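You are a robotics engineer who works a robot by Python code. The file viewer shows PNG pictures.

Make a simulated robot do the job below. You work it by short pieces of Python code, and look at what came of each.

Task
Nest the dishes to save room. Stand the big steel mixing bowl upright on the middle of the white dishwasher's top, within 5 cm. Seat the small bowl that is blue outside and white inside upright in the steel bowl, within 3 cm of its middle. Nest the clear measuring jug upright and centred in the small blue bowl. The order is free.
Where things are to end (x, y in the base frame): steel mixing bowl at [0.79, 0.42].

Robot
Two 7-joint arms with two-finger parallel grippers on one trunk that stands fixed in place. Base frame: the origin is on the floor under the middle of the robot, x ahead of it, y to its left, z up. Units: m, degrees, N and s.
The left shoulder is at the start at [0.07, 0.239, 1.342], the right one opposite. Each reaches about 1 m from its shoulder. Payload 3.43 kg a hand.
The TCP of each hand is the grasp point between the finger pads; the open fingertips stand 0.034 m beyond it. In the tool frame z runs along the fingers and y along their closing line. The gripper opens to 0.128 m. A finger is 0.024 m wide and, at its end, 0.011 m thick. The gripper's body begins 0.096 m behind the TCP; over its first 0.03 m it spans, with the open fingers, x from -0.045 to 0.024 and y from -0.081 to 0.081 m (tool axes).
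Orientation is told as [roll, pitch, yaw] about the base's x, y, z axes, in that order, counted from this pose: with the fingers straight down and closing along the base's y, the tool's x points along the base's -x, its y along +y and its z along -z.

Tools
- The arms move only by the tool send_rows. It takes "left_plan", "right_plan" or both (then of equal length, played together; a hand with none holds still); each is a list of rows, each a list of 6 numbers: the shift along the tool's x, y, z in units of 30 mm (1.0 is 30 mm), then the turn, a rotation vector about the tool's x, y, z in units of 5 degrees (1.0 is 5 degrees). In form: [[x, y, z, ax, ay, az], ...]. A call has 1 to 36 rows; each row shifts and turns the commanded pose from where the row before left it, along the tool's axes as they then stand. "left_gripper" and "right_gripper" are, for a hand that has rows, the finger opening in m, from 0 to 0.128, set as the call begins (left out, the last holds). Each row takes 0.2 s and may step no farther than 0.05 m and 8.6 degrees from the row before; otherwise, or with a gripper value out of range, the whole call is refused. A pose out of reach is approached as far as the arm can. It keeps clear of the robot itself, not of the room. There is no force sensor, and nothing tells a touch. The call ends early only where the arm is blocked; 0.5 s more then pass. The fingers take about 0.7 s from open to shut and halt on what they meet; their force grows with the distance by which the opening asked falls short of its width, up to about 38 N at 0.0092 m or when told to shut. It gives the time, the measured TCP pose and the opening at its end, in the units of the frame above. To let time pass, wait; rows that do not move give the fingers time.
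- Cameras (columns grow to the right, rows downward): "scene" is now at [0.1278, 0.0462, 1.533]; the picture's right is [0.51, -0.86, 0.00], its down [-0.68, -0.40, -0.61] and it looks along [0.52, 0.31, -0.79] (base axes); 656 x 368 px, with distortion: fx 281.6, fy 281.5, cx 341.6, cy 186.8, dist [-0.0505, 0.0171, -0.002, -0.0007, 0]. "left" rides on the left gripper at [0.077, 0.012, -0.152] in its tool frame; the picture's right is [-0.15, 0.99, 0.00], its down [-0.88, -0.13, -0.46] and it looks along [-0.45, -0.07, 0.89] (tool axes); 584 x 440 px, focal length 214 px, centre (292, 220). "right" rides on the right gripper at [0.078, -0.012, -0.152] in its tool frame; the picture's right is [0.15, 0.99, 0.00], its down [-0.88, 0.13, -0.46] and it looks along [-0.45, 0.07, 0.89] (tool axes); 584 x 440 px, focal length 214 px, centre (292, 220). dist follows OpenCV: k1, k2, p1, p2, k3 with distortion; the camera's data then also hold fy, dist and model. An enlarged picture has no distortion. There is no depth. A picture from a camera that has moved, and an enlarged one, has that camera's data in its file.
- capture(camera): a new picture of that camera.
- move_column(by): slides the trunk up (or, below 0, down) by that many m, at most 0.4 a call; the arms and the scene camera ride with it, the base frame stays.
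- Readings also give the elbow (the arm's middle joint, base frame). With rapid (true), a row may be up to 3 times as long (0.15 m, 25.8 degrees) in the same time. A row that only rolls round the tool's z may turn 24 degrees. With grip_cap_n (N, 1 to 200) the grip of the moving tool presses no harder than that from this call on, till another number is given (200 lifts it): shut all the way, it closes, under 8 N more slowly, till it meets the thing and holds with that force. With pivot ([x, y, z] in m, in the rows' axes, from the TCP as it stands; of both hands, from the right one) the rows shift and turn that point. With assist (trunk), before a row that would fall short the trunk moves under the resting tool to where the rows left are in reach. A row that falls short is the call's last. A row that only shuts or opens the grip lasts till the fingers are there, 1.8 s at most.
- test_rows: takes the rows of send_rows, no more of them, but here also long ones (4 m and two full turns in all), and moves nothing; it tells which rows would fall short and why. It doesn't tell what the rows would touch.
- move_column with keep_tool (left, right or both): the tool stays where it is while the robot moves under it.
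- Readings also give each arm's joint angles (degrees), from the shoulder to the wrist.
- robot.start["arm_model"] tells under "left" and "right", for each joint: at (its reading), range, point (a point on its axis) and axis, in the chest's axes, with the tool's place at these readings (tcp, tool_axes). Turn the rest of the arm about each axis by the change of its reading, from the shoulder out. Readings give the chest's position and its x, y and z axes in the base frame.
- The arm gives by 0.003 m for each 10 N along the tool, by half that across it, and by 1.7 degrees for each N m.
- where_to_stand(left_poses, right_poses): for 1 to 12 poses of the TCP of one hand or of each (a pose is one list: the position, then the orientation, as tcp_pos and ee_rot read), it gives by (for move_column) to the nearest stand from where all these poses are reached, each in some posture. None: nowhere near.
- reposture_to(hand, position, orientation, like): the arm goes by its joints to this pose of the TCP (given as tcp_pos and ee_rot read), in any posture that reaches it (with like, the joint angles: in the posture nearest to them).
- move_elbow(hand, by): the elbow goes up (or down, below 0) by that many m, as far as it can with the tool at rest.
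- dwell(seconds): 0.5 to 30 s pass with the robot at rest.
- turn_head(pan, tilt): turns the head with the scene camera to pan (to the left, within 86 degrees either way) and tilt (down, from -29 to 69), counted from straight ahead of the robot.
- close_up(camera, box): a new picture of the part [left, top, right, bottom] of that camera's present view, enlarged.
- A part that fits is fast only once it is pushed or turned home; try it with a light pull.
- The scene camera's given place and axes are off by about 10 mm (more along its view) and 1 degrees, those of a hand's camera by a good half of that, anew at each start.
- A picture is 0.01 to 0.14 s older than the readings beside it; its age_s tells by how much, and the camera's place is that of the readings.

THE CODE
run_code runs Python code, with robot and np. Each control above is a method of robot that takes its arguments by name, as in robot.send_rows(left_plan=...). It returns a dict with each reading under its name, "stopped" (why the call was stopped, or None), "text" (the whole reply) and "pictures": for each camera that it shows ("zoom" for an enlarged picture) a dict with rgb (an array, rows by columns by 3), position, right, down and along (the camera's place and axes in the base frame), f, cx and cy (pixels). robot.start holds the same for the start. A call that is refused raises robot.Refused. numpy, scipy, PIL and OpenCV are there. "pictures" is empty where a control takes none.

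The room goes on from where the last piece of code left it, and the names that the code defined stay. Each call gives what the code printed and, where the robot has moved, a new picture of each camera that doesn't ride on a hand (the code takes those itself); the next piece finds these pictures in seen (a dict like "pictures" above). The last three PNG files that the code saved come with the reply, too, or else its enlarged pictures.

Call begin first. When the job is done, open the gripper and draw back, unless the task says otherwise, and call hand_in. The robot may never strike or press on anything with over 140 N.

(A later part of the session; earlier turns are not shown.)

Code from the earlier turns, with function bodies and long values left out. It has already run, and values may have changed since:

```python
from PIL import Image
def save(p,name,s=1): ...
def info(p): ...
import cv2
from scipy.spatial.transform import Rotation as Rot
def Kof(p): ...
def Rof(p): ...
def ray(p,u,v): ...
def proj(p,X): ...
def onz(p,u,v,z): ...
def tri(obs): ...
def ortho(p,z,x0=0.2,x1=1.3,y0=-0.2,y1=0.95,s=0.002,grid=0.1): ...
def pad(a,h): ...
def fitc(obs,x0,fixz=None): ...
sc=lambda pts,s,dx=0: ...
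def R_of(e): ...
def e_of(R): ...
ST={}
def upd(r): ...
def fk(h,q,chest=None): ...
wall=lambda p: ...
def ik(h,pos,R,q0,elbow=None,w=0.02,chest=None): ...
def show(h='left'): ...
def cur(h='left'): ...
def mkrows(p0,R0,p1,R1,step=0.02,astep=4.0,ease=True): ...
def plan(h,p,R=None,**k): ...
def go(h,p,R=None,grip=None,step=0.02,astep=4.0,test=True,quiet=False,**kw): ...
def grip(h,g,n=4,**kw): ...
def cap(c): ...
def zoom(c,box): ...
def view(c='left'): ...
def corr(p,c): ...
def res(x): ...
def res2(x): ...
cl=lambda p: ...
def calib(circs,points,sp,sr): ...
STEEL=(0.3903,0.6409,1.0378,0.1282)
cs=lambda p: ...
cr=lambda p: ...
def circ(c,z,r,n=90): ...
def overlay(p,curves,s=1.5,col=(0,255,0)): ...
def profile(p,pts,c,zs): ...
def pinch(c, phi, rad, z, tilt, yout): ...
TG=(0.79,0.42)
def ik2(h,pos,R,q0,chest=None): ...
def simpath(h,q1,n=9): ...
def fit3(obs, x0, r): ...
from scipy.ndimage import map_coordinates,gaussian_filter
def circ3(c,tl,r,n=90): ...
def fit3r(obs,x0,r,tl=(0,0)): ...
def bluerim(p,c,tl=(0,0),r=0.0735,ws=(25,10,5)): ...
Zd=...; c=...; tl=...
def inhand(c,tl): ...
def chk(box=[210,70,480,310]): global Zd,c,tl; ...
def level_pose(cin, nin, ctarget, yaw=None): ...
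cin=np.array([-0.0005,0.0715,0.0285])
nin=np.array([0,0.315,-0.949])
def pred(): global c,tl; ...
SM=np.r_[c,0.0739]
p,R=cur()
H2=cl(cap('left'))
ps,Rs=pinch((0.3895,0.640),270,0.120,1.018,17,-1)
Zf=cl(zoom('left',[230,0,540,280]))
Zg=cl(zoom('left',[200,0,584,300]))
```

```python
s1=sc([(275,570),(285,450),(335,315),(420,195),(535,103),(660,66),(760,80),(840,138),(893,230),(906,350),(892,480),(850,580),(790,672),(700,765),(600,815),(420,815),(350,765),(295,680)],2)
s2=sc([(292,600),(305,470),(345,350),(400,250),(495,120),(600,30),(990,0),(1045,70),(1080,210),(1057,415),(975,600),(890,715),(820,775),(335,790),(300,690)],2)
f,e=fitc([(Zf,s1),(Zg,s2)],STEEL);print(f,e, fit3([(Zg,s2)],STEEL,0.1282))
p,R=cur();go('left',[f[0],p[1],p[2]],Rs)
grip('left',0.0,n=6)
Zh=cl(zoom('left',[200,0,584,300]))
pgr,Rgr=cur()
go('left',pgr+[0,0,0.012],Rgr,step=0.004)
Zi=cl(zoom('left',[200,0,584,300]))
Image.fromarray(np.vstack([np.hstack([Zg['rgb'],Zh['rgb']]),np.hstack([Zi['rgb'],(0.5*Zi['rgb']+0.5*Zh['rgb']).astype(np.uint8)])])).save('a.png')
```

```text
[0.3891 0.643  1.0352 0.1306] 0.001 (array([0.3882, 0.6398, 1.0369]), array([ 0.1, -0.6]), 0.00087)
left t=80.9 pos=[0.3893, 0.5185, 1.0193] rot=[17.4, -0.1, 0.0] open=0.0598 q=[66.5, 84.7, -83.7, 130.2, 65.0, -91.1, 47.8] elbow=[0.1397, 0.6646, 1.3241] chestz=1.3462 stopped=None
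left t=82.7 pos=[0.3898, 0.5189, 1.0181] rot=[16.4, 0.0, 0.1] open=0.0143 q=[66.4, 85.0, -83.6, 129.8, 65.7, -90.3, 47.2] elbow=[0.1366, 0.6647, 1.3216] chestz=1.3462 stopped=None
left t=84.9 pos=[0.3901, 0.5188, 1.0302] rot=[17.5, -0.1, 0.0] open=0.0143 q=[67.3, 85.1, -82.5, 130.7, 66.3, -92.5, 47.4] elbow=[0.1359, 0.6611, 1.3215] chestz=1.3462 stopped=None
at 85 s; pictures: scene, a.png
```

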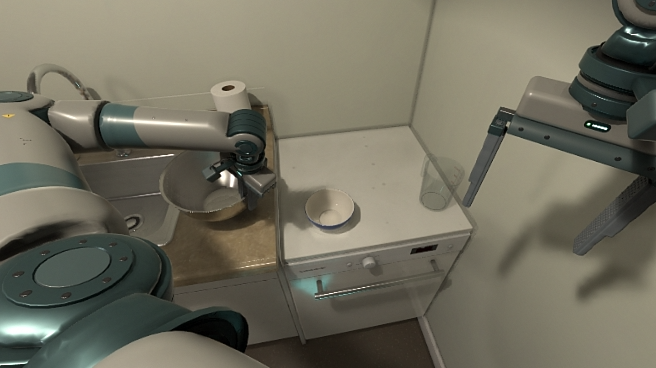

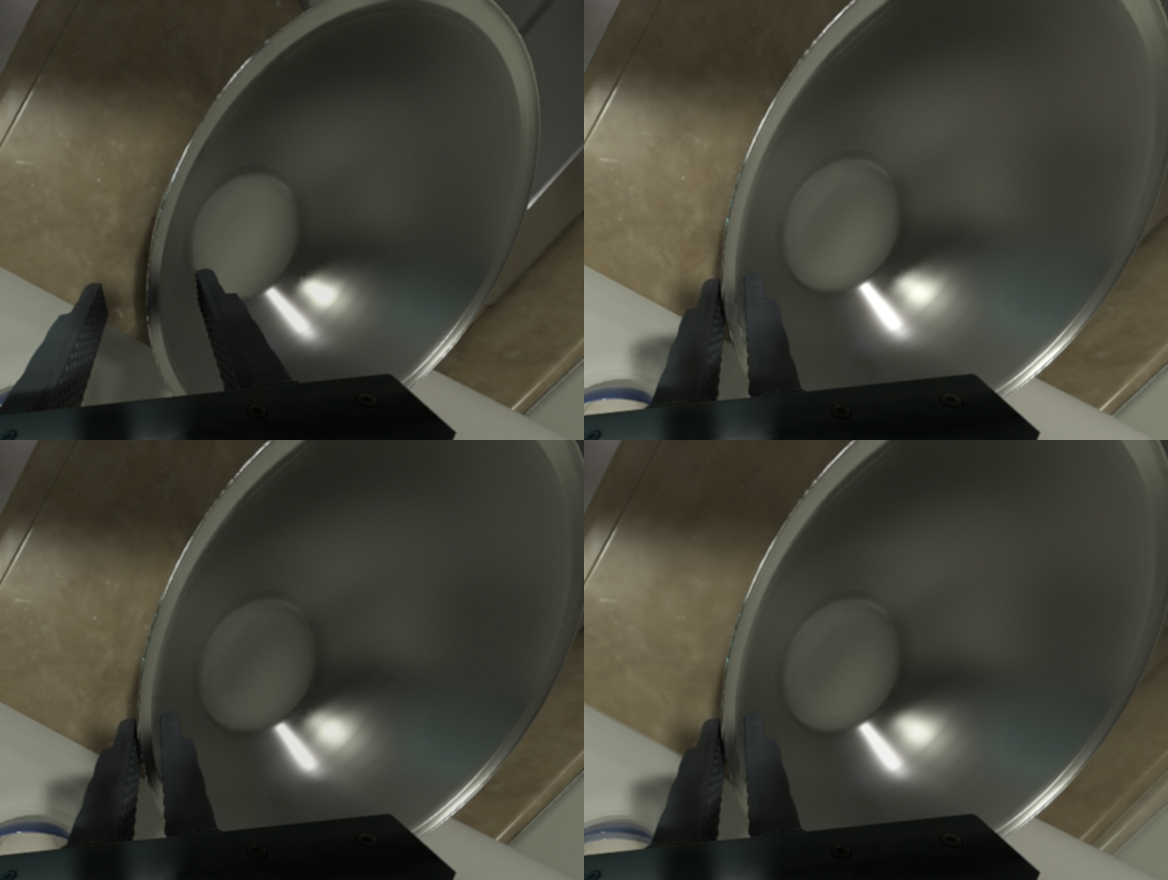

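```python
go('left',pgr+[0,0,0.035],Rgr,step=0.008)
Zi=cl(zoom('left',[200,0,584,300]));save(Zi,'a.png',2)
Zj=cs(zoom('scene',[140,130,290,240]));save(Zj,'b.png',2)
```

```text
left t=86.3 pos=[0.3887, 0.521, 1.0537] rot=[16.6, -0.1, 0.0] open=0.0143 q=[69.2, 86.1, -80.2, 131.2, 69.9, -94.5, 45.8] elbow=[0.1277, 0.6658, 1.3281] chestz=1.3462 stopped=None
at 86 s; pictures: scene, a.png, b.png
```

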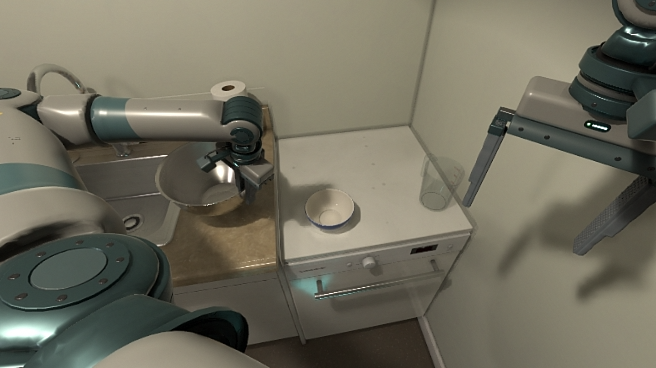

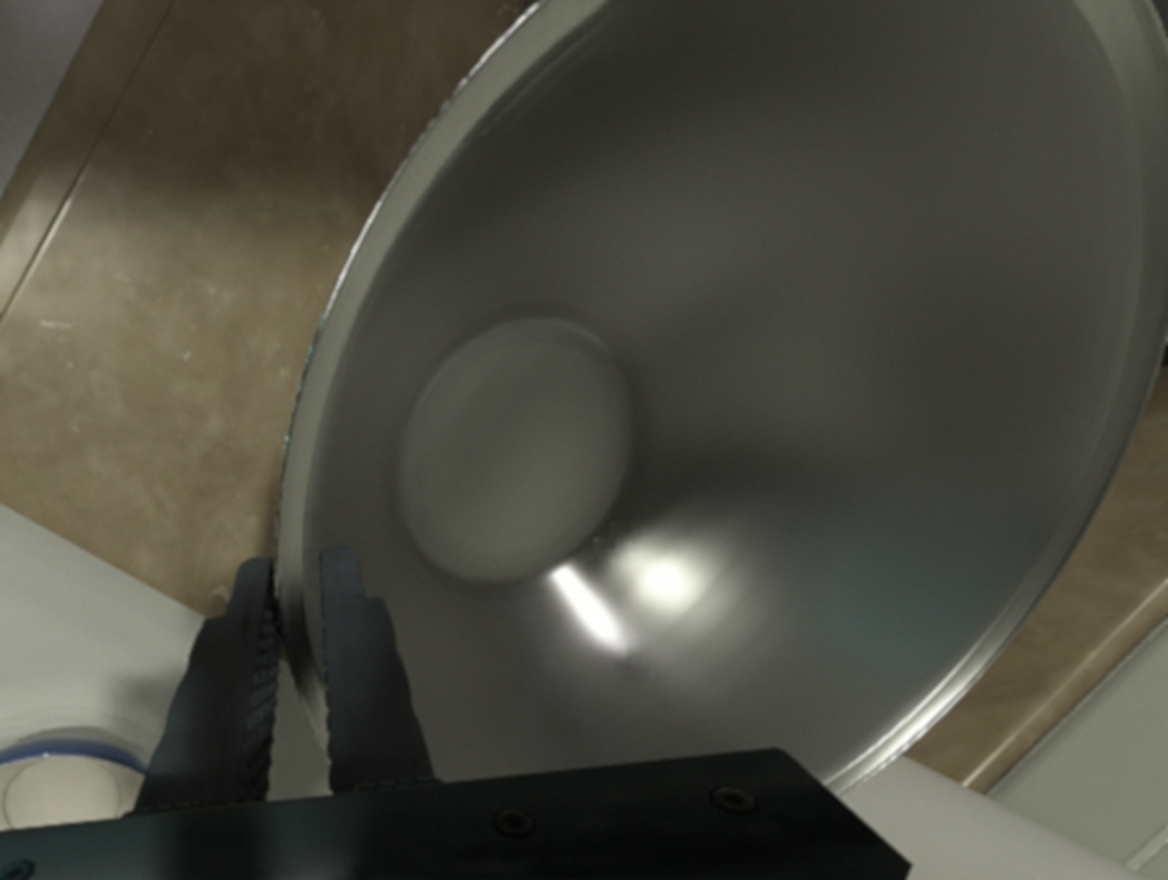

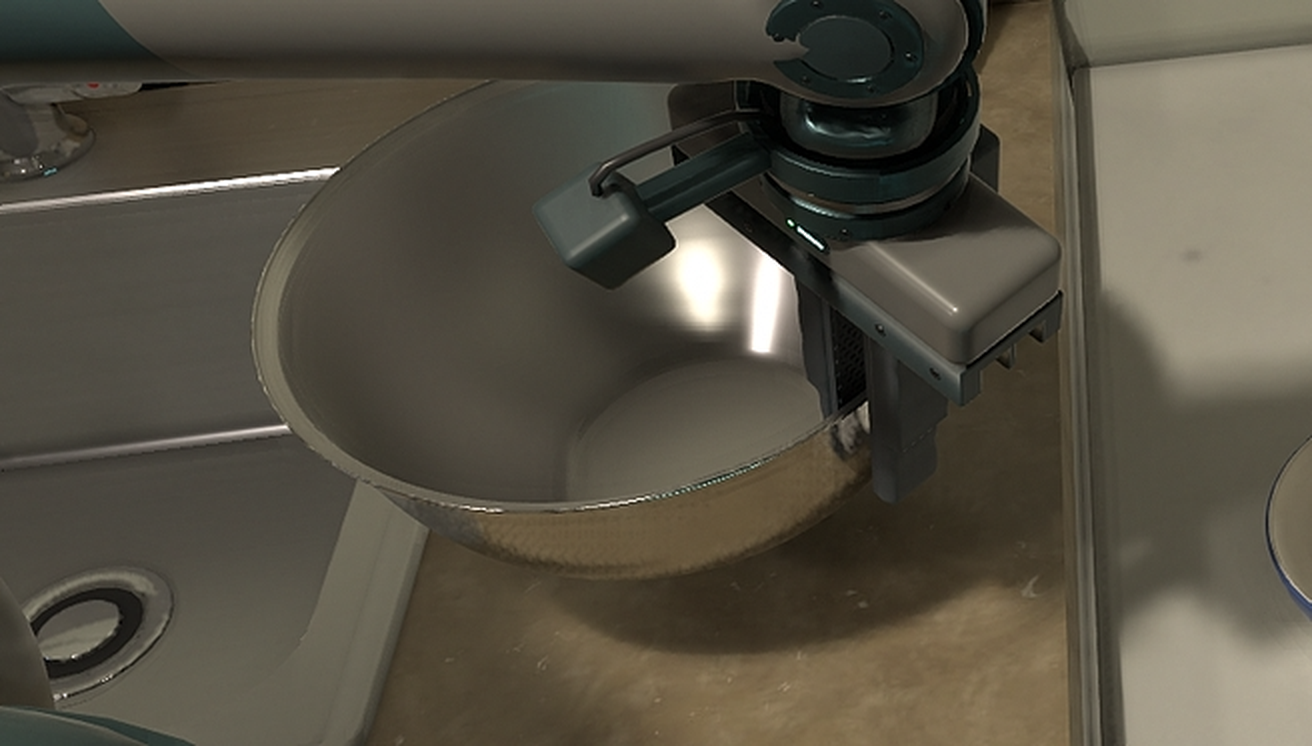

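```python
s3=sc([(276,540),(286,440),(320,320),(380,200),(460,85),(537,3),(1152,0),(1167,345),(1125,460),(1075,555),(1000,655),(920,740),(840,793),(290,675)],2)
s4=sc([(252,330),(262,270),(300,205),(370,140),(490,82),(290,428),(360,480),(450,505),(540,513),(650,500),(760,466),(820,432)],2)
a=fit3([(Zi,s3)],[.39,.64,1.08],0.1282);b=fit3([(Zj,s4)],[.39,.64,1.08],0.1282);ab=fit3([(Zi,s3),(Zj,s4)],[.39,.64,1.08],0.1282)
print(a,b,ab,sep='\n')
cin,nin=inhand(ab[0],ab[1]);print(cin,nin,inhand(a[0],a[1]))
go('left',*level_pose(cin,nin,[0.39,0.635,1.095]),step=0.01,astep=2)
go('left',*level_pose(cin,nin,[0.58,0.51,1.095],yaw=-15),step=0.016,astep=2)
go('left',*level_pose(cin,nin,[0.79,0.42,1.07],yaw=-35),step=0.016,astep=2)
Zk=cl(zoom('left',[200,0,584,300]))
Image.fromarray(np.hstack([Zi['rgb'],Zk['rgb']])).save('a.png')
H=cl(cap('left'));save(H,'b.png',1.5)
```

```text
(array([0.3797, 0.6404, 1.0783]), array([-0.2, -5.6]), 0.00077)
(array([0.387 , 0.66  , 1.0628]), array([ 0.8, -6.6]), 0.00044)
(array([0.3816, 0.6386, 1.0804]), array([ 0.6, -4.9]), 0.00093)
[0.0071 0.1203 0.008 ] [-0.012  0.203 -0.979] (array([0.009 , 0.1215, 0.0105]), array([ 0.002,  0.191, -0.982]))
left t=87.7 pos=[0.3977, 0.514, 1.0787] rot=[11.7, -0.5, 0.1] open=0.0143 q=[71.5, 87.2, -77.1, 129.6, 76.5, -93.8, 42.5] elbow=[0.1218, 0.6667, 1.3393] chestz=1.3462 stopped=None
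left t=91.0 pos=[0.5566, 0.3926, 1.0782] rot=[11.4, -1.0, -15.1] open=0.0144 q=[77.7, 60.2, -79.6, 113.8, 74.3, -98.2, 37.0] elbow=[0.304, 0.5957, 1.3064] chestz=1.3495 stopped=None
left t=94.2 pos=[0.7269, 0.3192, 1.0527] rot=[11.7, -0.4, -35.0] open=0.0144 q=[80.6, 38.5, -81.8, 81.1, 70.6, -92.0, 6.8] elbow=[0.4189, 0.4767, 1.2849] chestz=1.3383 stopped=None
at 94 s; pictures: scene, a.png, b.png
```

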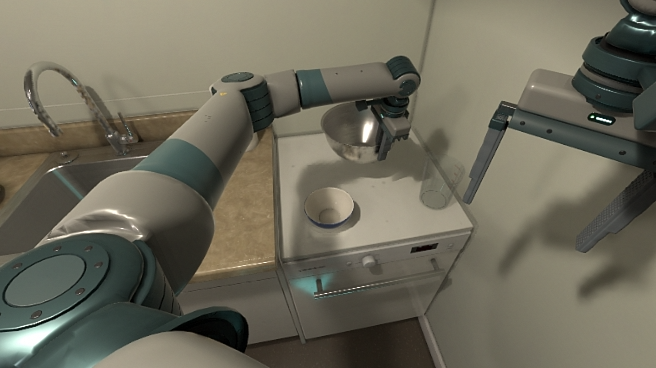

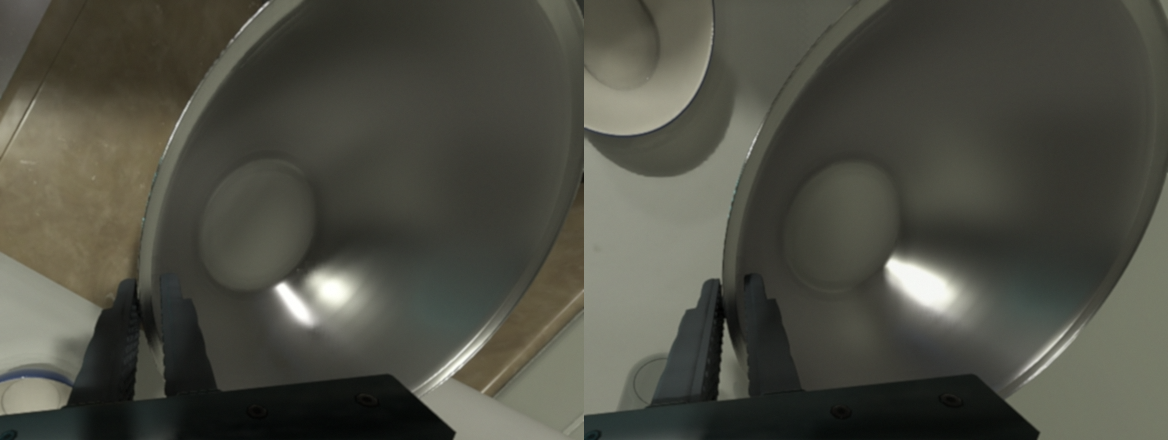

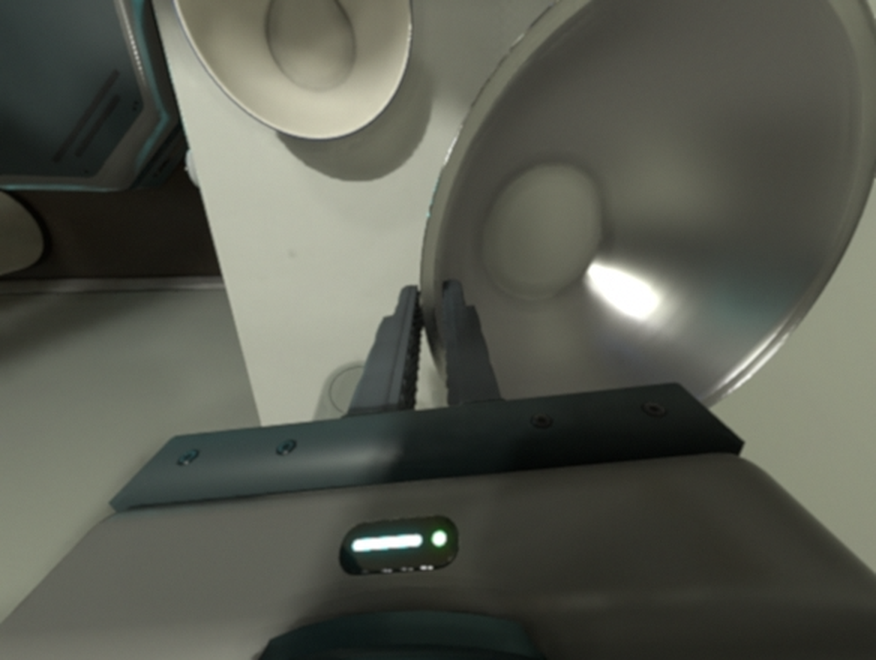

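```python
def down(dz,h='left',n=2):
    p,R=cur(h);row=list(map(float,R.T@np.array([0,0,-dz/n])/0.03))+[0,0,0]
    r=upd(robot.send_rows(**{h+'_plan':[row]*n+[[0]*6]}));p2,R2=cur(h)
    return p2,R2
go('left',*level_pose(cin,nin,[0.79,0.42,0.992]),step=0.012,astep=2)
z0=cur()[0][2];ims=[]
for i in range(1,8):
    p,R=down(0.0025);print(i,'cmd',round(z0-0.0025*i,4),'meas',p,ST['left_ee_rot'],ST['left_opening'],'rim z',(p+R@cin)[2].round(4),ST['chest position'][2])
Zk=cs(zoom('scene',[310,100,450,210]));save(Zk,'a.png',2)
Zl=cl(zoom('left',[200,0,584,300]));save(Zl,'b.png',1.5)
```

```text
left t=96.5 pos=[0.7273, 0.3174, 0.976] rot=[11.8, -0.8, -34.9] open=0.0144 q=[74.8, 37.3, -83.8, 78.4, 66.7, -85.0, 7.2] elbow=[0.4192, 0.4753, 1.2504] chestz=1.3403 stopped=None
1 cmd 0.9735 meas [0.7282 0.3182 0.9732] [11.8, -0.8, -34.9] 0.0143 rim z 0.9899 1.3403
2 cmd 0.971 meas [0.727  0.3178 0.9707] [11.8, -0.8, -34.9] 0.0143 rim z 0.9874 1.3403
3 cmd 0.9685 meas [0.7279 0.3171 0.9698] [11.8, -0.8, -34.9] 0.0143 rim z 0.9865 1.3403
4 cmd 0.966 meas [0.7287 0.3174 0.9675] [11.8, -0.8, -34.9] 0.0143 rim z 0.9842 1.3403
5 cmd 0.9635 meas [0.7282 0.317  0.9637] [11.8, -0.8, -34.9] 0.0143 rim z 0.9804 1.3403
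6 cmd 0.961 meas [0.7275 0.3168 0.9617] [11.8, -0.8, -34.9] 0.0143 rim z 0.9784 1.3403
7 cmd 0.9585 meas [0.7279 0.3161 0.9594] [11.8, -0.8, -34.9] 0.0143 rim z 0.9761 1.3403
at 102 s; pictures: scene, a.png, b.png
```

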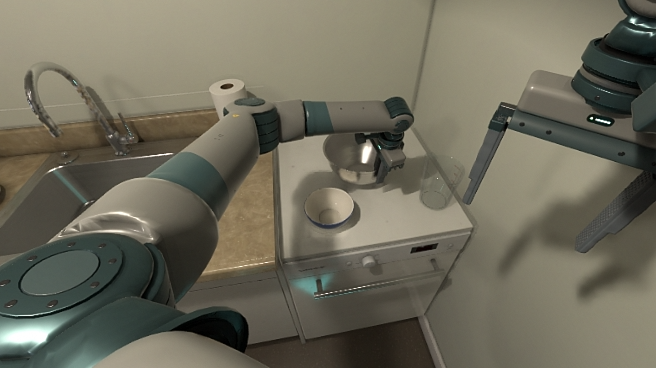

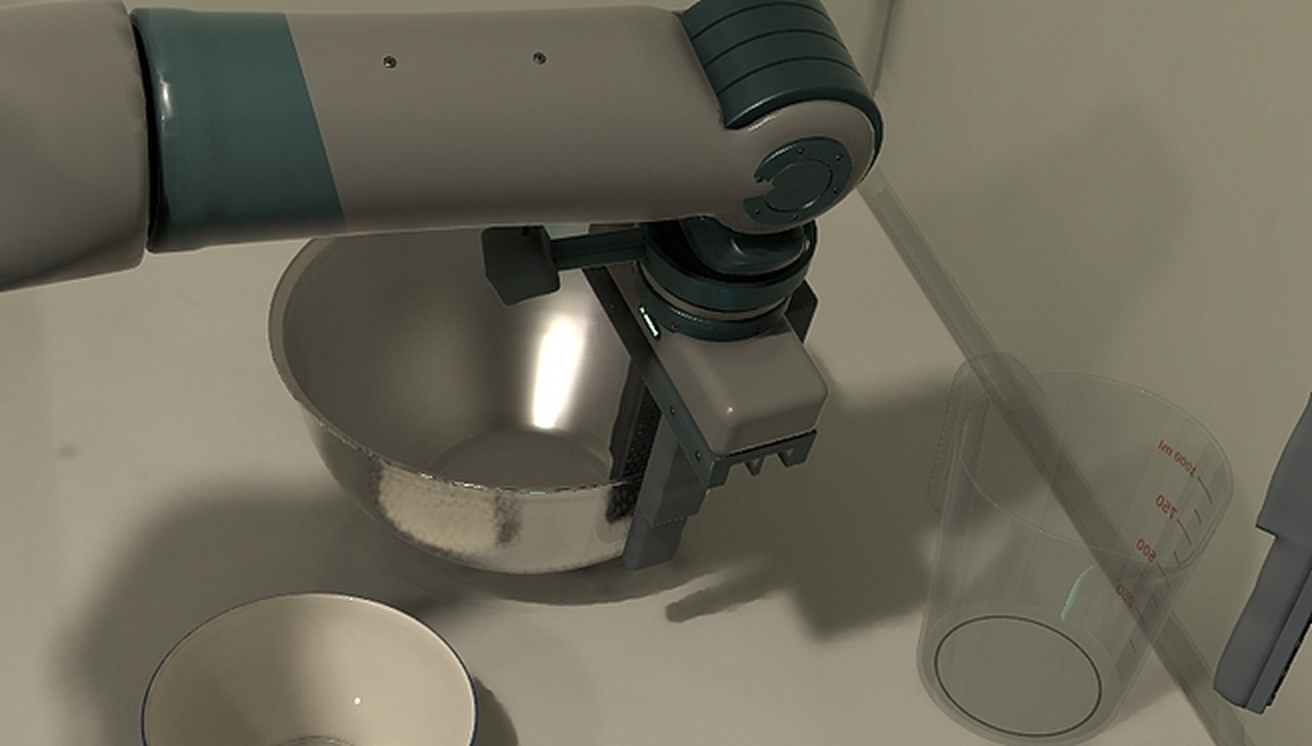

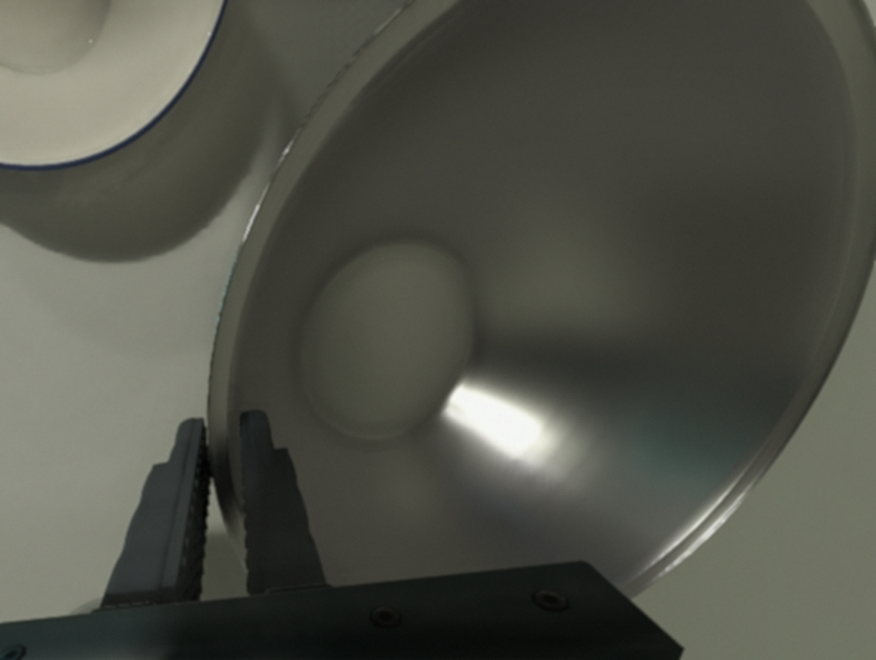

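```python
zc=z0-0.0175
def imshift(a,b,box):
    x0,y0,x1,y1=box
    A=cv2.cvtColor(a['rgb'],cv2.COLOR_RGB2GRAY)[y0:y1,x0:x1].astype(np.float32);B=cv2.cvtColor(b['rgb'],cv2.COLOR_RGB2GRAY)[y0:y1,x0:x1].astype(np.float32)
    return np.round(cv2.phaseCorrelate(gaussian_filter(A,1),gaussian_filter(B,1),cv2.createHanningWindow(A.shape[::-1],cv2.CV_32F))[0],2)
e0=np.array(ST['left_ee_rot'])
for i in range(1,5):
    p,R=down(0.002);zc-=0.002
    Zm=cl(zoom('left',[200,0,584,300]))
    print(i,'cmd',round(zc,4),'meas',p,ST['left_ee_rot'],ST['left_opening'],'rim z',(p+R@cin)[2].round(4),imshift(Zl,Zm,(180,130,340,320)),imshift(Zl,Zm,(0,40,130,130)))
    if np.abs(np.array(ST['left_ee_rot'])-e0).max()>0.35 or p[2]-zc>0.0025: break
Image.fromarray(np.hstack([Zl['rgb'],Zm['rgb']])).save('a.png')
```

```text
1 cmd 0.9565 meas [0.7273 0.3172 0.9565] [11.8, -0.8, -34.9] 0.0143 rim z 0.9732 [-0.12  0.06] [ 0.81 -0.29]
2 cmd 0.9545 meas [0.728  0.3166 0.9558] [12.0, -0.7, -34.9] 0.0143 rim z 0.9729 [-0.08  0.08] [ 0.77 -1.37]
3 cmd 0.9525 meas [0.7281 0.3169 0.9552] [12.3, -0.5, -34.9] 0.0143 rim z 0.9729 [0.02 0.14] [ 0.41 -1.7 ]
at 104 s; pictures: scene, a.png
```

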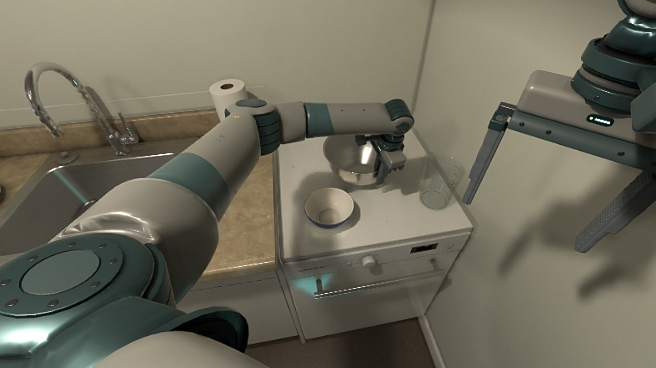

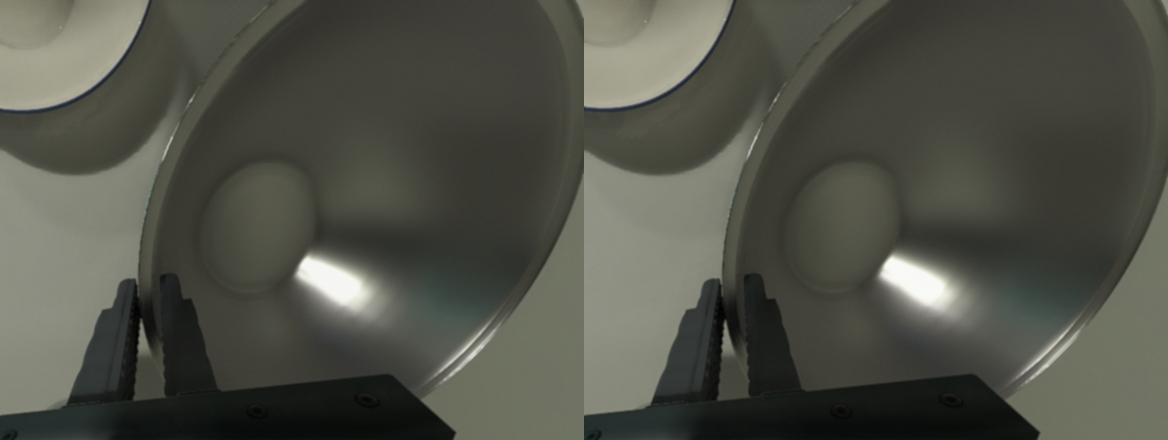

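```python
grip('left',0.024,n=3)
grip('left',0.05,n=3)
p,R=cur();go('left',p-R[:,2]*0.085,R,step=0.012)
go('left',[0.70,0.36,1.12],[0,0,-20])
Zn=cl(zoom('left',[230,60,540,300]))
Zo=cs(zoom('scene',[290,110,450,230]))
Image.fromarray(overlay(Zn,[circ(TG,0.973,0.129)],2)).save('a.png')
Image.fromarray(overlay(Zo,[circ(TG,0.973,0.129)],2)).save('b.png')
```

```text
left t=104.9 pos=[0.7289, 0.3177, 0.9534] rot=[11.4, -0.9, -34.9] open=0.0244 q=[72.9, 36.6, -83.9, 76.5, 65.8, -83.0, 6.7] elbow=[0.4207, 0.4711, 1.236] chestz=1.3403 stopped=None
left t=105.9 pos=[0.7285, 0.3176, 0.9539] rot=[11.4, -0.8, -34.9] open=0.0503 q=[72.9, 36.6, -83.8, 76.6, 65.9, -83.1, 6.7] elbow=[0.4207, 0.4711, 1.236] chestz=1.3403 stopped=None
left t=108.3 pos=[0.7186, 0.3032, 1.0351] rot=[11.4, -0.9, -34.9] open=0.0503 q=[78.4, 38.1, -81.9, 83.3, 69.2, -90.8, 9.7] elbow=[0.4216, 0.4766, 1.2748] chestz=1.3453 stopped=None
left t=110.3 pos=[0.6982, 0.3592, 1.1214] rot=[0.2, -0.1, -20.2] open=0.0503 q=[82.5, 44.1, -74.0, 79.2, 82.2, -99.3, 13.6] elbow=[0.3986, 0.5171, 1.3112] chestz=1.344 stopped=None
at 110 s; pictures: scene, a.png, b.png
```

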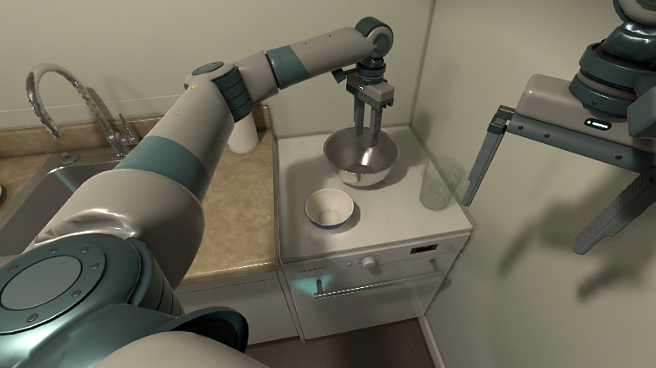

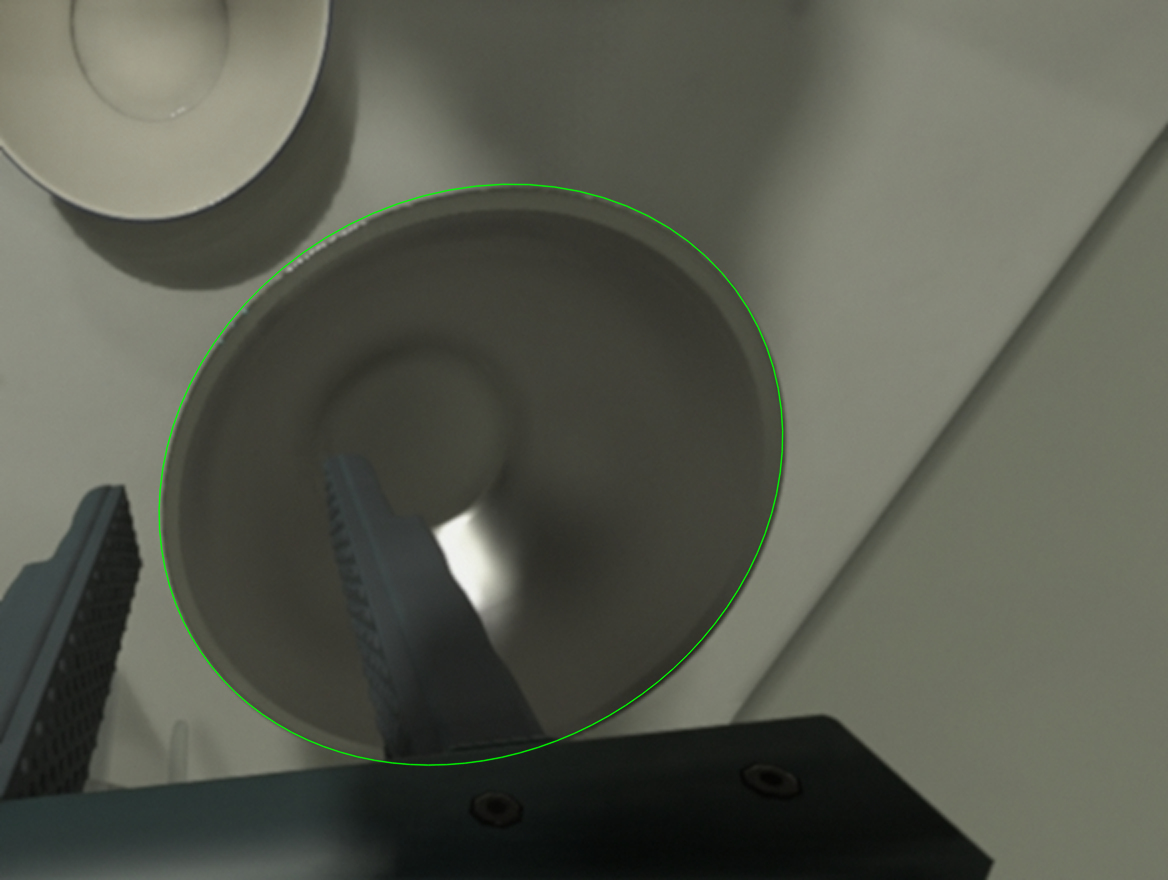

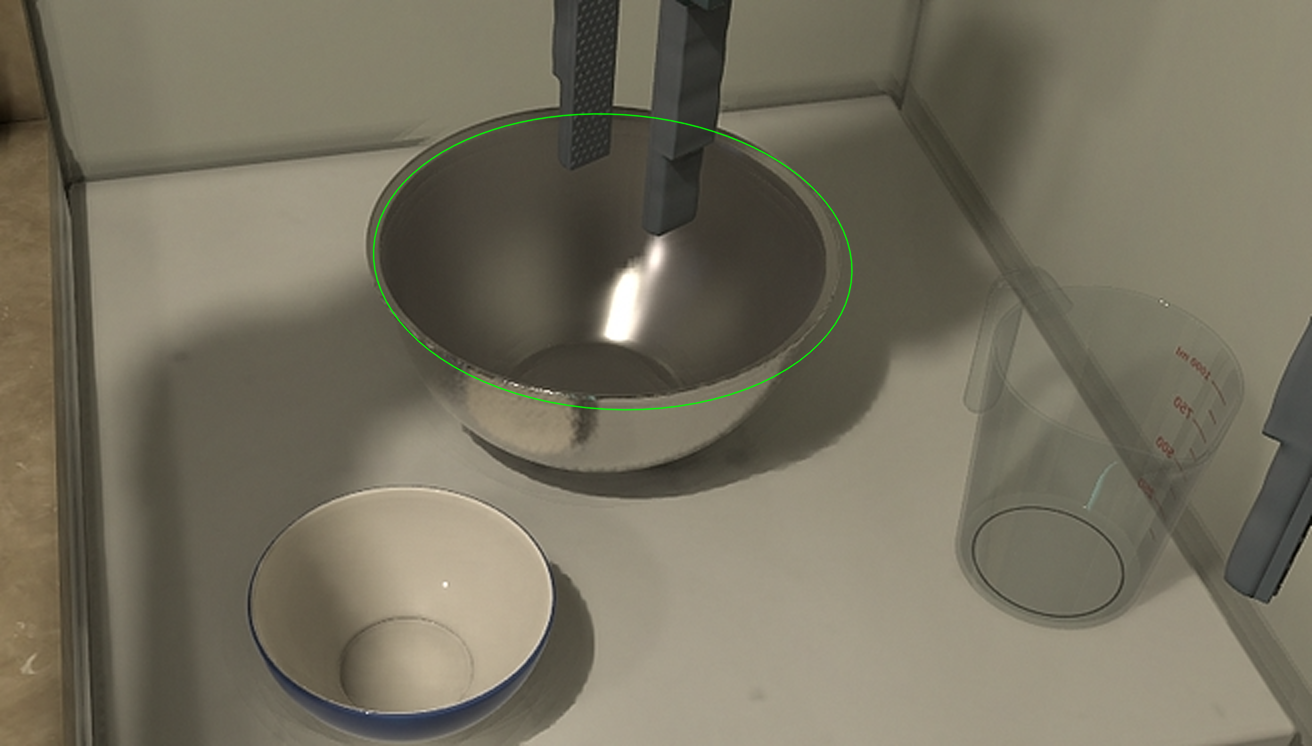

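```python
s5=sc([(160,510),(180,410),(240,312),(330,238),(420,198),(510,185),(610,200),(700,253),(760,330),(786,440),(770,540),(720,630),(640,702),(560,740),(300,737),(210,665),(172,590)],2)
STL,e=fitc([(Zn,s5)],[.79,.42,.973,.129],0.973);print(STL,e)
pg,Rg=pinch(SM,215,0.0745,0.9150+0.001,19,-1)
go('left',pg+[-0.02,-0.015,0.18],Rg,grip=0.036)
go('left',pg-Rg[:,2]*0.055,Rg)
c,tl=SM[:3],(0,0);chk()
pg,Rg=pinch(c,215,0.0745,0.9150+0.001,19,-1)
go('left',pg,Rg,step=0.012);chk()
grip('left',0.0,n=5);chk()
pgr,Rgr=cur()
go('left',pgr+[0,0,0.008],Rgr,step=0.003);chk()
upd(robot.dwell(seconds=2));show();chk()
Image.fromarray(overlay(Zd,[circ3(c,tl,0.0735)],2)).save('a.png')
```

```text
[0.7922 0.4209 0.973  0.1298] 0.0009
left t=113.4 pos=[0.4792, 0.3345, 1.0961] rot=[18.8, 0.2, -54.7] open=0.0365 q=[78.5, 62.3, -80.1, 137.6, 68.1, -100.1, 17.8] elbow=[0.2948, 0.6036, 1.304] chestz=1.3421 stopped=None
left t=115.7 pos=[0.4833, 0.3384, 0.9673] rot=[19.0, 0.0, -55.2] open=0.0365 q=[64.3, 61.2, -87.7, 131.5, 48.7, -88.7, 17.7] elbow=[0.2824, 0.5992, 1.247] chestz=1.3462 stopped=None
  bowl [0.5596 0.3908 0.9139] [-0.1  0.8] 71 in hand (array([-0.0005,  0.0701,  0.0806]), array([ 0.012,  0.332, -0.943]))
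left t=117.4 pos=[0.5005, 0.3477, 0.9163] rot=[19.0, 0.0, -55.2] open=0.0365 q=[59.9, 59.7, -89.1, 124.3, 44.0, -82.7, 15.4] elbow=[0.2834, 0.5936, 1.2262] chestz=1.3462 stopped=None
  bowl [0.5596 0.3903 0.9146] [0.  0.6] 70 in hand (array([0.0013, 0.0683, 0.0253]), array([ 0.009,  0.331, -0.944]))
left t=118.8 pos=[0.5004, 0.3486, 0.9154] rot=[19.0, -0.3, -55.1] open=0.0124 q=[59.8, 59.8, -89.1, 124.4, 43.9, -82.7, 15.6] elbow=[0.2788, 0.5943, 1.2229] chestz=1.3462 stopped=None
  bowl [0.5616 0.3918 0.915 ] [0.4 0.4] 59 in hand (array([0.0004, 0.0707, 0.0248]), array([-0.004,  0.335, -0.942]))
left t=120.1 pos=[0.5008, 0.3478, 0.9241] rot=[18.9, -0.2, -54.9] open=0.0124 q=[60.6, 60.1, -88.5, 125.2, 45.1, -83.5, 15.3] elbow=[0.281, 0.5957, 1.2305] chestz=1.3462 stopped=None
  bowl [0.5625 0.3906 0.9238] [0.6 0.5] 58 in hand (array([-0.0005,  0.0709,  0.0246]), array([-0.002,  0.337, -0.942]))
left t=122.1 pos=[0.5005, 0.3483, 0.9245] rot=[19.4, -0.2, -55.1] open=0.0124 q=[60.5, 60.1, -88.6, 125.4, 44.5, -83.7, 15.6] elbow=[0.281, 0.5957, 1.2305] chestz=1.3462 stopped=None
  bowl [0.5623 0.3908 0.9242] [0.1 0.3] 58 in hand (array([-0.0005,  0.0706,  0.0252]), array([-0.   ,  0.336, -0.942]))
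at 122 s; pictures: scene, a.png
```

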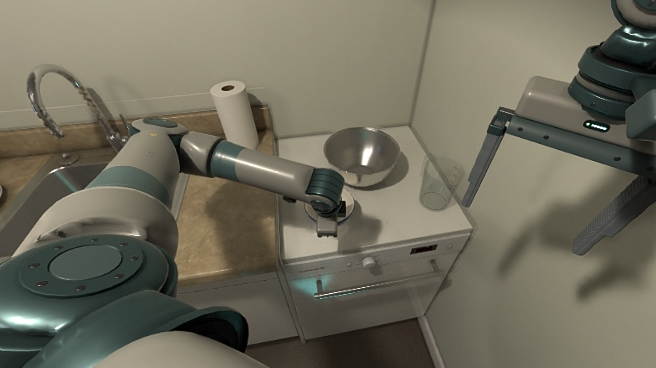

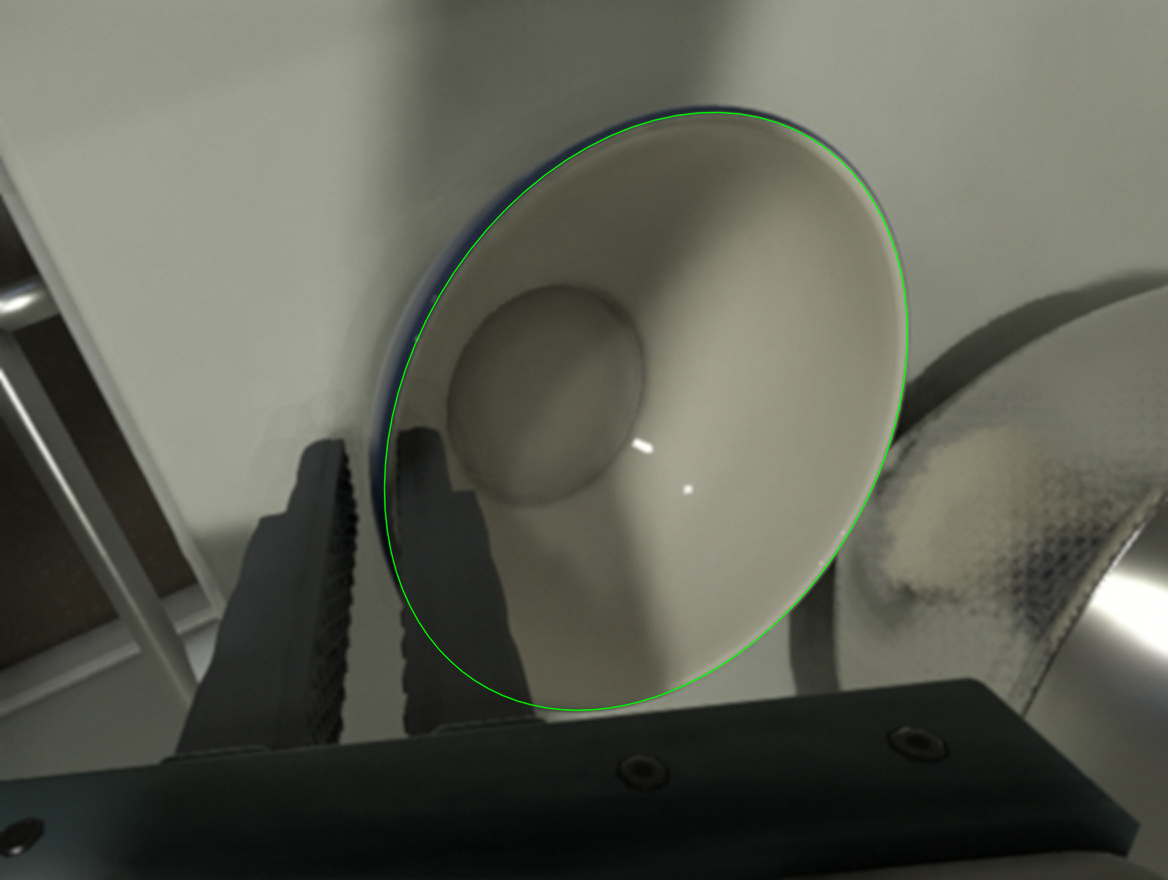

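```python
p,R=cur();u=list(map(float,R.T@np.array([0,0,0.015])/0.03))+[0,0,0];d=[-x for x in u]
upd(robot.send_rows(left_plan=[u,d,u,d,[0]*6]));show();chk()
```

```text
left t=123.4 pos=[0.4999, 0.3482, 0.9248] rot=[19.4, -0.2, -55.1] open=0.0124 q=[60.0, 60.2, -88.1, 125.5, 44.4, -83.8, 15.5] elbow=[0.2818, 0.5951, 1.226] chestz=1.3462 stopped=None
  bowl [0.5622 0.3911 0.9236] [-0.   0.4] 56 in hand (array([-0.0005,  0.0709,  0.0263]), array([ 0.002,  0.336, -0.942]))
at 123 s; pictures: scene, 207_zoom.png
```

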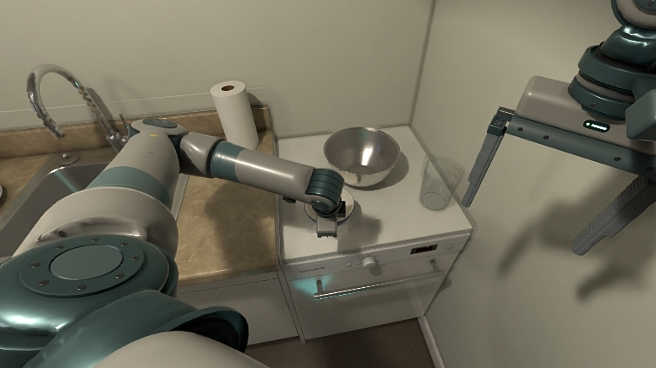

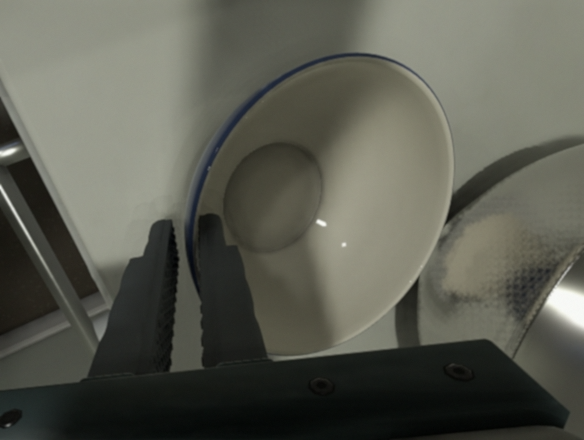

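```python
cin=np.array([-0.0005,0.0708,0.0252]);nin=np.array([0,0.336,-0.942])
go('left',*level_pose(cin,nin,[0.558,0.39,1.068]),step=0.012,astep=2);pred();chk()
SB=np.array([STL[0]+0.011*np.cos(np.radians(-15)),STL[1]+0.011*np.sin(np.radians(-15))]);print(SB)
go('left',*level_pose(cin,nin,[SB[0],SB[1],1.068],yaw=-100),step=0.014,astep=2.5);pred();chk()
go('left',*level_pose(cin,nin,[SB[0],SB[1],0.95],yaw=-100),step=0.012,astep=2.5);pred();chk()
H=cl(zoom('left',[170,20,570,320]))
Image.fromarray(overlay(H,[circ(STL,0.973,0.129)],2)).save('a.png')
Zo=cs(zoom('scene',[290,90,450,210]));save(Zo,'b.png',2)
```

```text
left t=127.3 pos=[0.4977, 0.3475, 1.0676] rot=[19.4, 0.2, -54.9] open=0.0124 q=[73.8, 62.8, -80.5, 134.0, 62.4, -96.7, 14.0] elbow=[0.2862, 0.6055, 1.2886] chestz=1.3458 stopped=None
  bowl [0.555  0.3888 1.0713] [1.9 0.9] 54 in hand (array([0.0009, 0.0678, 0.02  ]), array([-0.003,  0.366, -0.931]))
[0.8028 0.4181]
left t=132.2 pos=[0.7279, 0.4304, 1.0685] rot=[19.6, 0.3, -100.1] open=0.0124 q=[78.4, 55.6, -79.8, 84.8, 76.6, -71.3, -70.4] elbow=[0.3335, 0.5732, 1.2984] chestz=1.3462 stopped=None
  bowl [0.802  0.4184 1.0685] [-0.2 -0.5] 62 in hand (array([0.0012, 0.0707, 0.0252]), array([-0.004,  0.334, -0.943]))
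left t=135.1 pos=[0.7304, 0.4316, 0.949] rot=[19.6, -0.3, -100.0] open=0.0124 q=[68.8, 52.6, -82.1, 78.4, 73.2, -59.6, -71.8] elbow=[0.3358, 0.5608, 1.2474] chestz=1.3462 stopped=None
  bowl [0.805  0.419  0.9509] [-0.   0.8] 93 in hand (array([0.0005, 0.0719, 0.0236]), array([ 0.009,  0.333, -0.943]))
at 135 s; pictures: scene, a.png, b.png
```

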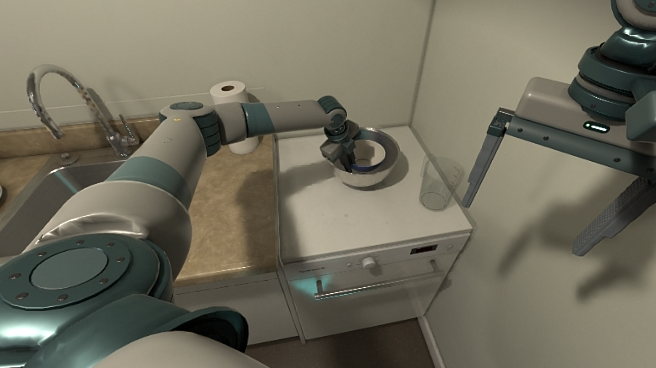

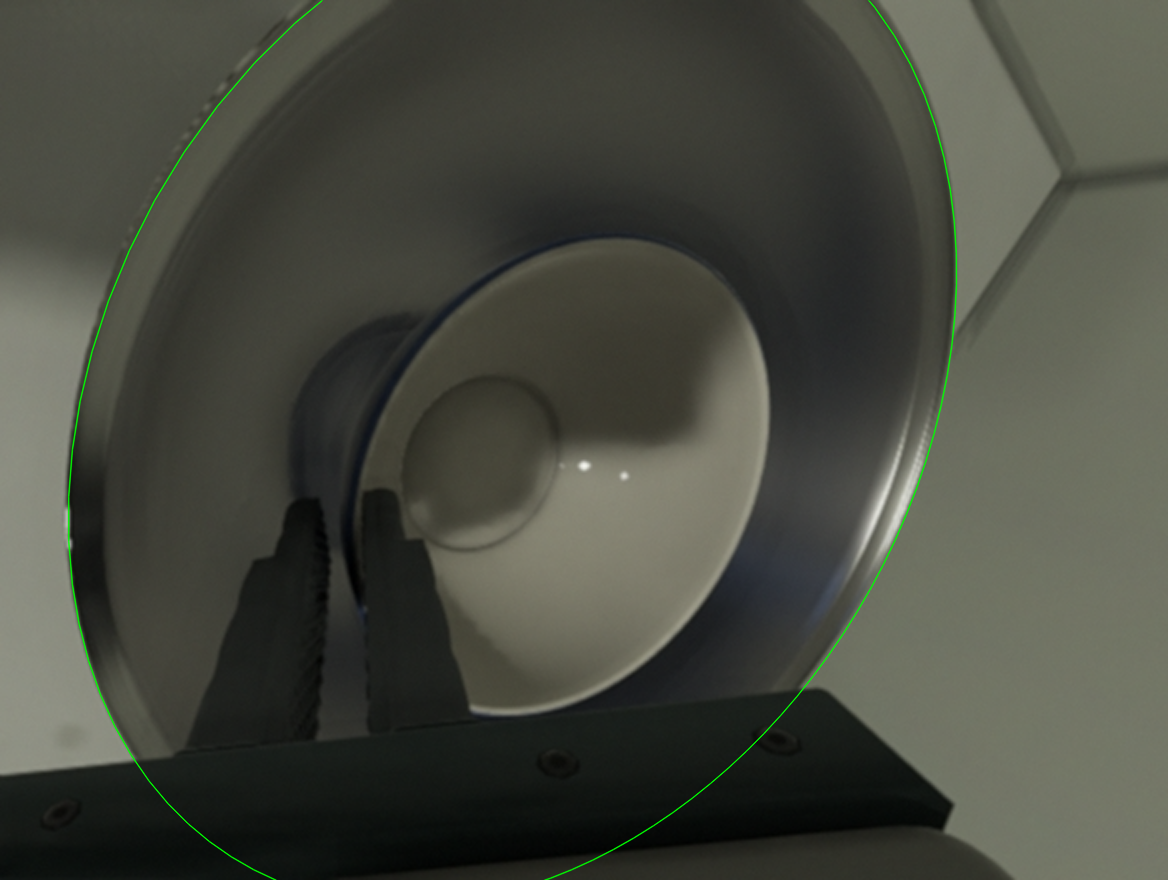

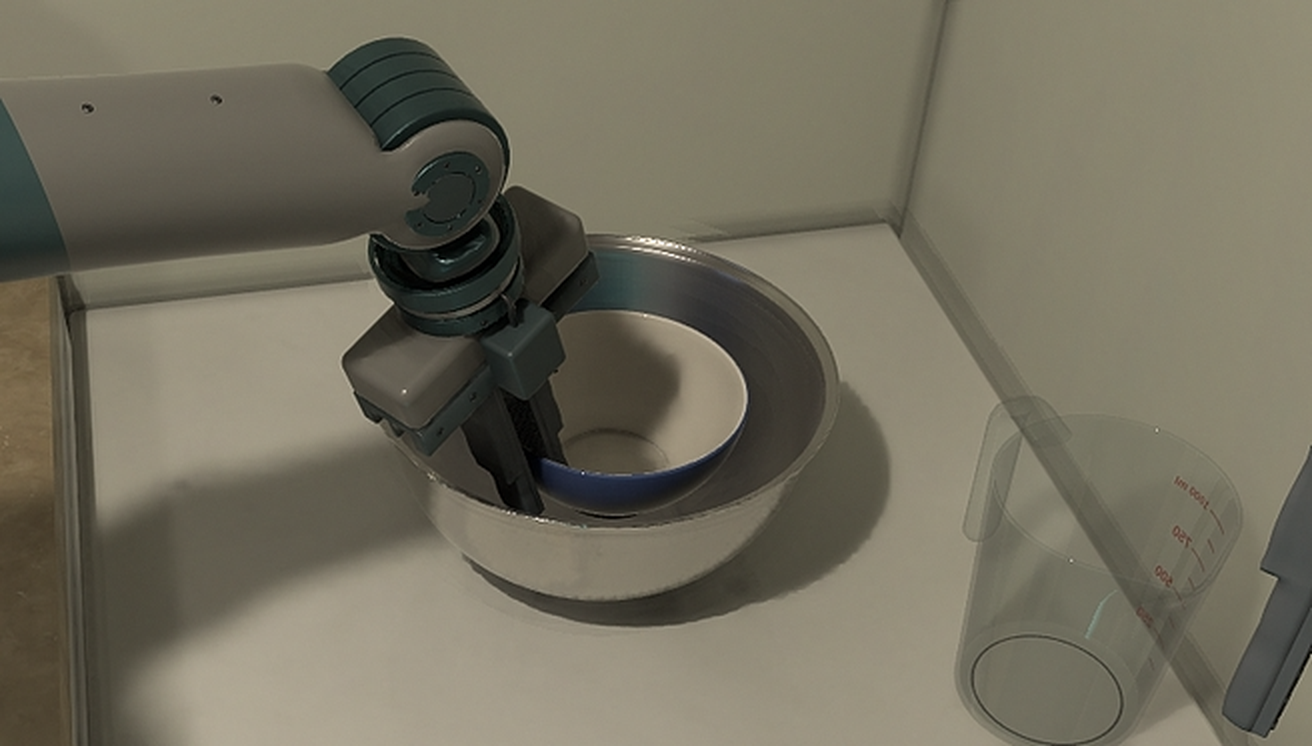

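```python
go('left',*level_pose(cin,nin,[SB[0]-0.001,SB[1],0.929],yaw=-100),step=0.007,astep=2.5);pred();chk()
zc=cur()[0][2];e0=np.array(ST['left_ee_rot'])
for i in range(1,9):
    p,R=down(0.002);zc-=0.002
    print(i,'cmd',round(zc,4),'meas',p,ST['left_ee_rot'],ST['left_opening'],'rim z',(p+R@cin)[2].round(4));pred();chk()
    if np.abs(np.array(ST['left_ee_rot'])-e0).max()>0.35 or p[2]-zc>0.0028: break
H=cl(zoom('left',[170,20,570,320]))
Image.fromarray(overlay(H,[circ(STL,0.973,0.129)],2)).save('a.png')
```

```text
left t=136.5 pos=[0.7287, 0.4318, 0.9292] rot=[19.9, 0.4, -100.0] open=0.0124 q=[67.1, 52.1, -82.4, 77.8, 71.5, -57.7, -71.2] elbow=[0.3371, 0.5569, 1.2402] chestz=1.3462 stopped=None
  bowl [0.8019 0.4178 0.93  ] [-0.2  0.4] 86 in hand (array([-0.0011,  0.0703,  0.0246]), array([ 0.013,  0.336, -0.942]))
1 cmd 0.9272 meas [0.7272 0.4321 0.9285] [19.8, 0.4, -100.0] 0.0124 rim z 0.9288
  bowl [0.8012 0.4188 0.9303] [0.1 0.5] 80 in hand (array([-0.0002,  0.0714,  0.0238]), array([ 0.016,  0.339, -0.941]))
2 cmd 0.9252 meas [0.7281 0.4313 0.9277] [19.9, 0.4, -100.0] 0.0124 rim z 0.9281
  bowl [0.8016 0.4182 0.9272] [-0.1  0.4] 85 in hand (array([-0.0001,  0.07  ,  0.0259]), array([ 0.014,  0.338, -0.941]))
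3 cmd 0.9232 meas [0.7284 0.4315 0.9236] [19.8, 0.3, -100.0] 0.0124 rim z 0.9239
  bowl [0.8022 0.4175 0.925 ] [0.5 0.5] 67 in hand (array([-0.001 ,  0.0711,  0.0241]), array([ 0.015,  0.345, -0.938]))
4 cmd 0.9212 meas [0.7279 0.4316 0.9239] [19.8, 0.4, -100.0] 0.0124 rim z 0.9242
  bowl [0.8018 0.4183 0.924 ] [0.1 0.4] 71 in hand (array([-0.0003,  0.0707,  0.0253]), array([ 0.014,  0.339, -0.941]))
5 cmd 0.9192 meas [0.7291 0.4301 0.9206] [19.8, 0.4, -100.0] 0.0124 rim z 0.9209
  bowl [0.8014 0.4188 0.9209] [-0.1  0.4] 81 in hand (array([0.0014, 0.0689, 0.0245]), array([ 0.014,  0.336, -0.942]))
6 cmd 0.9172 meas [0.7285 0.432  0.92  ] [19.8, 0.4, -100.0] 0.0124 rim z 0.9203
  bowl [0.8041 0.4189 0.9204] [0.6 0.3] 69 in hand (array([0.0002, 0.0723, 0.0256]), array([ 0.014,  0.348, -0.938]))
at 142 s; pictures: scene, a.png
```

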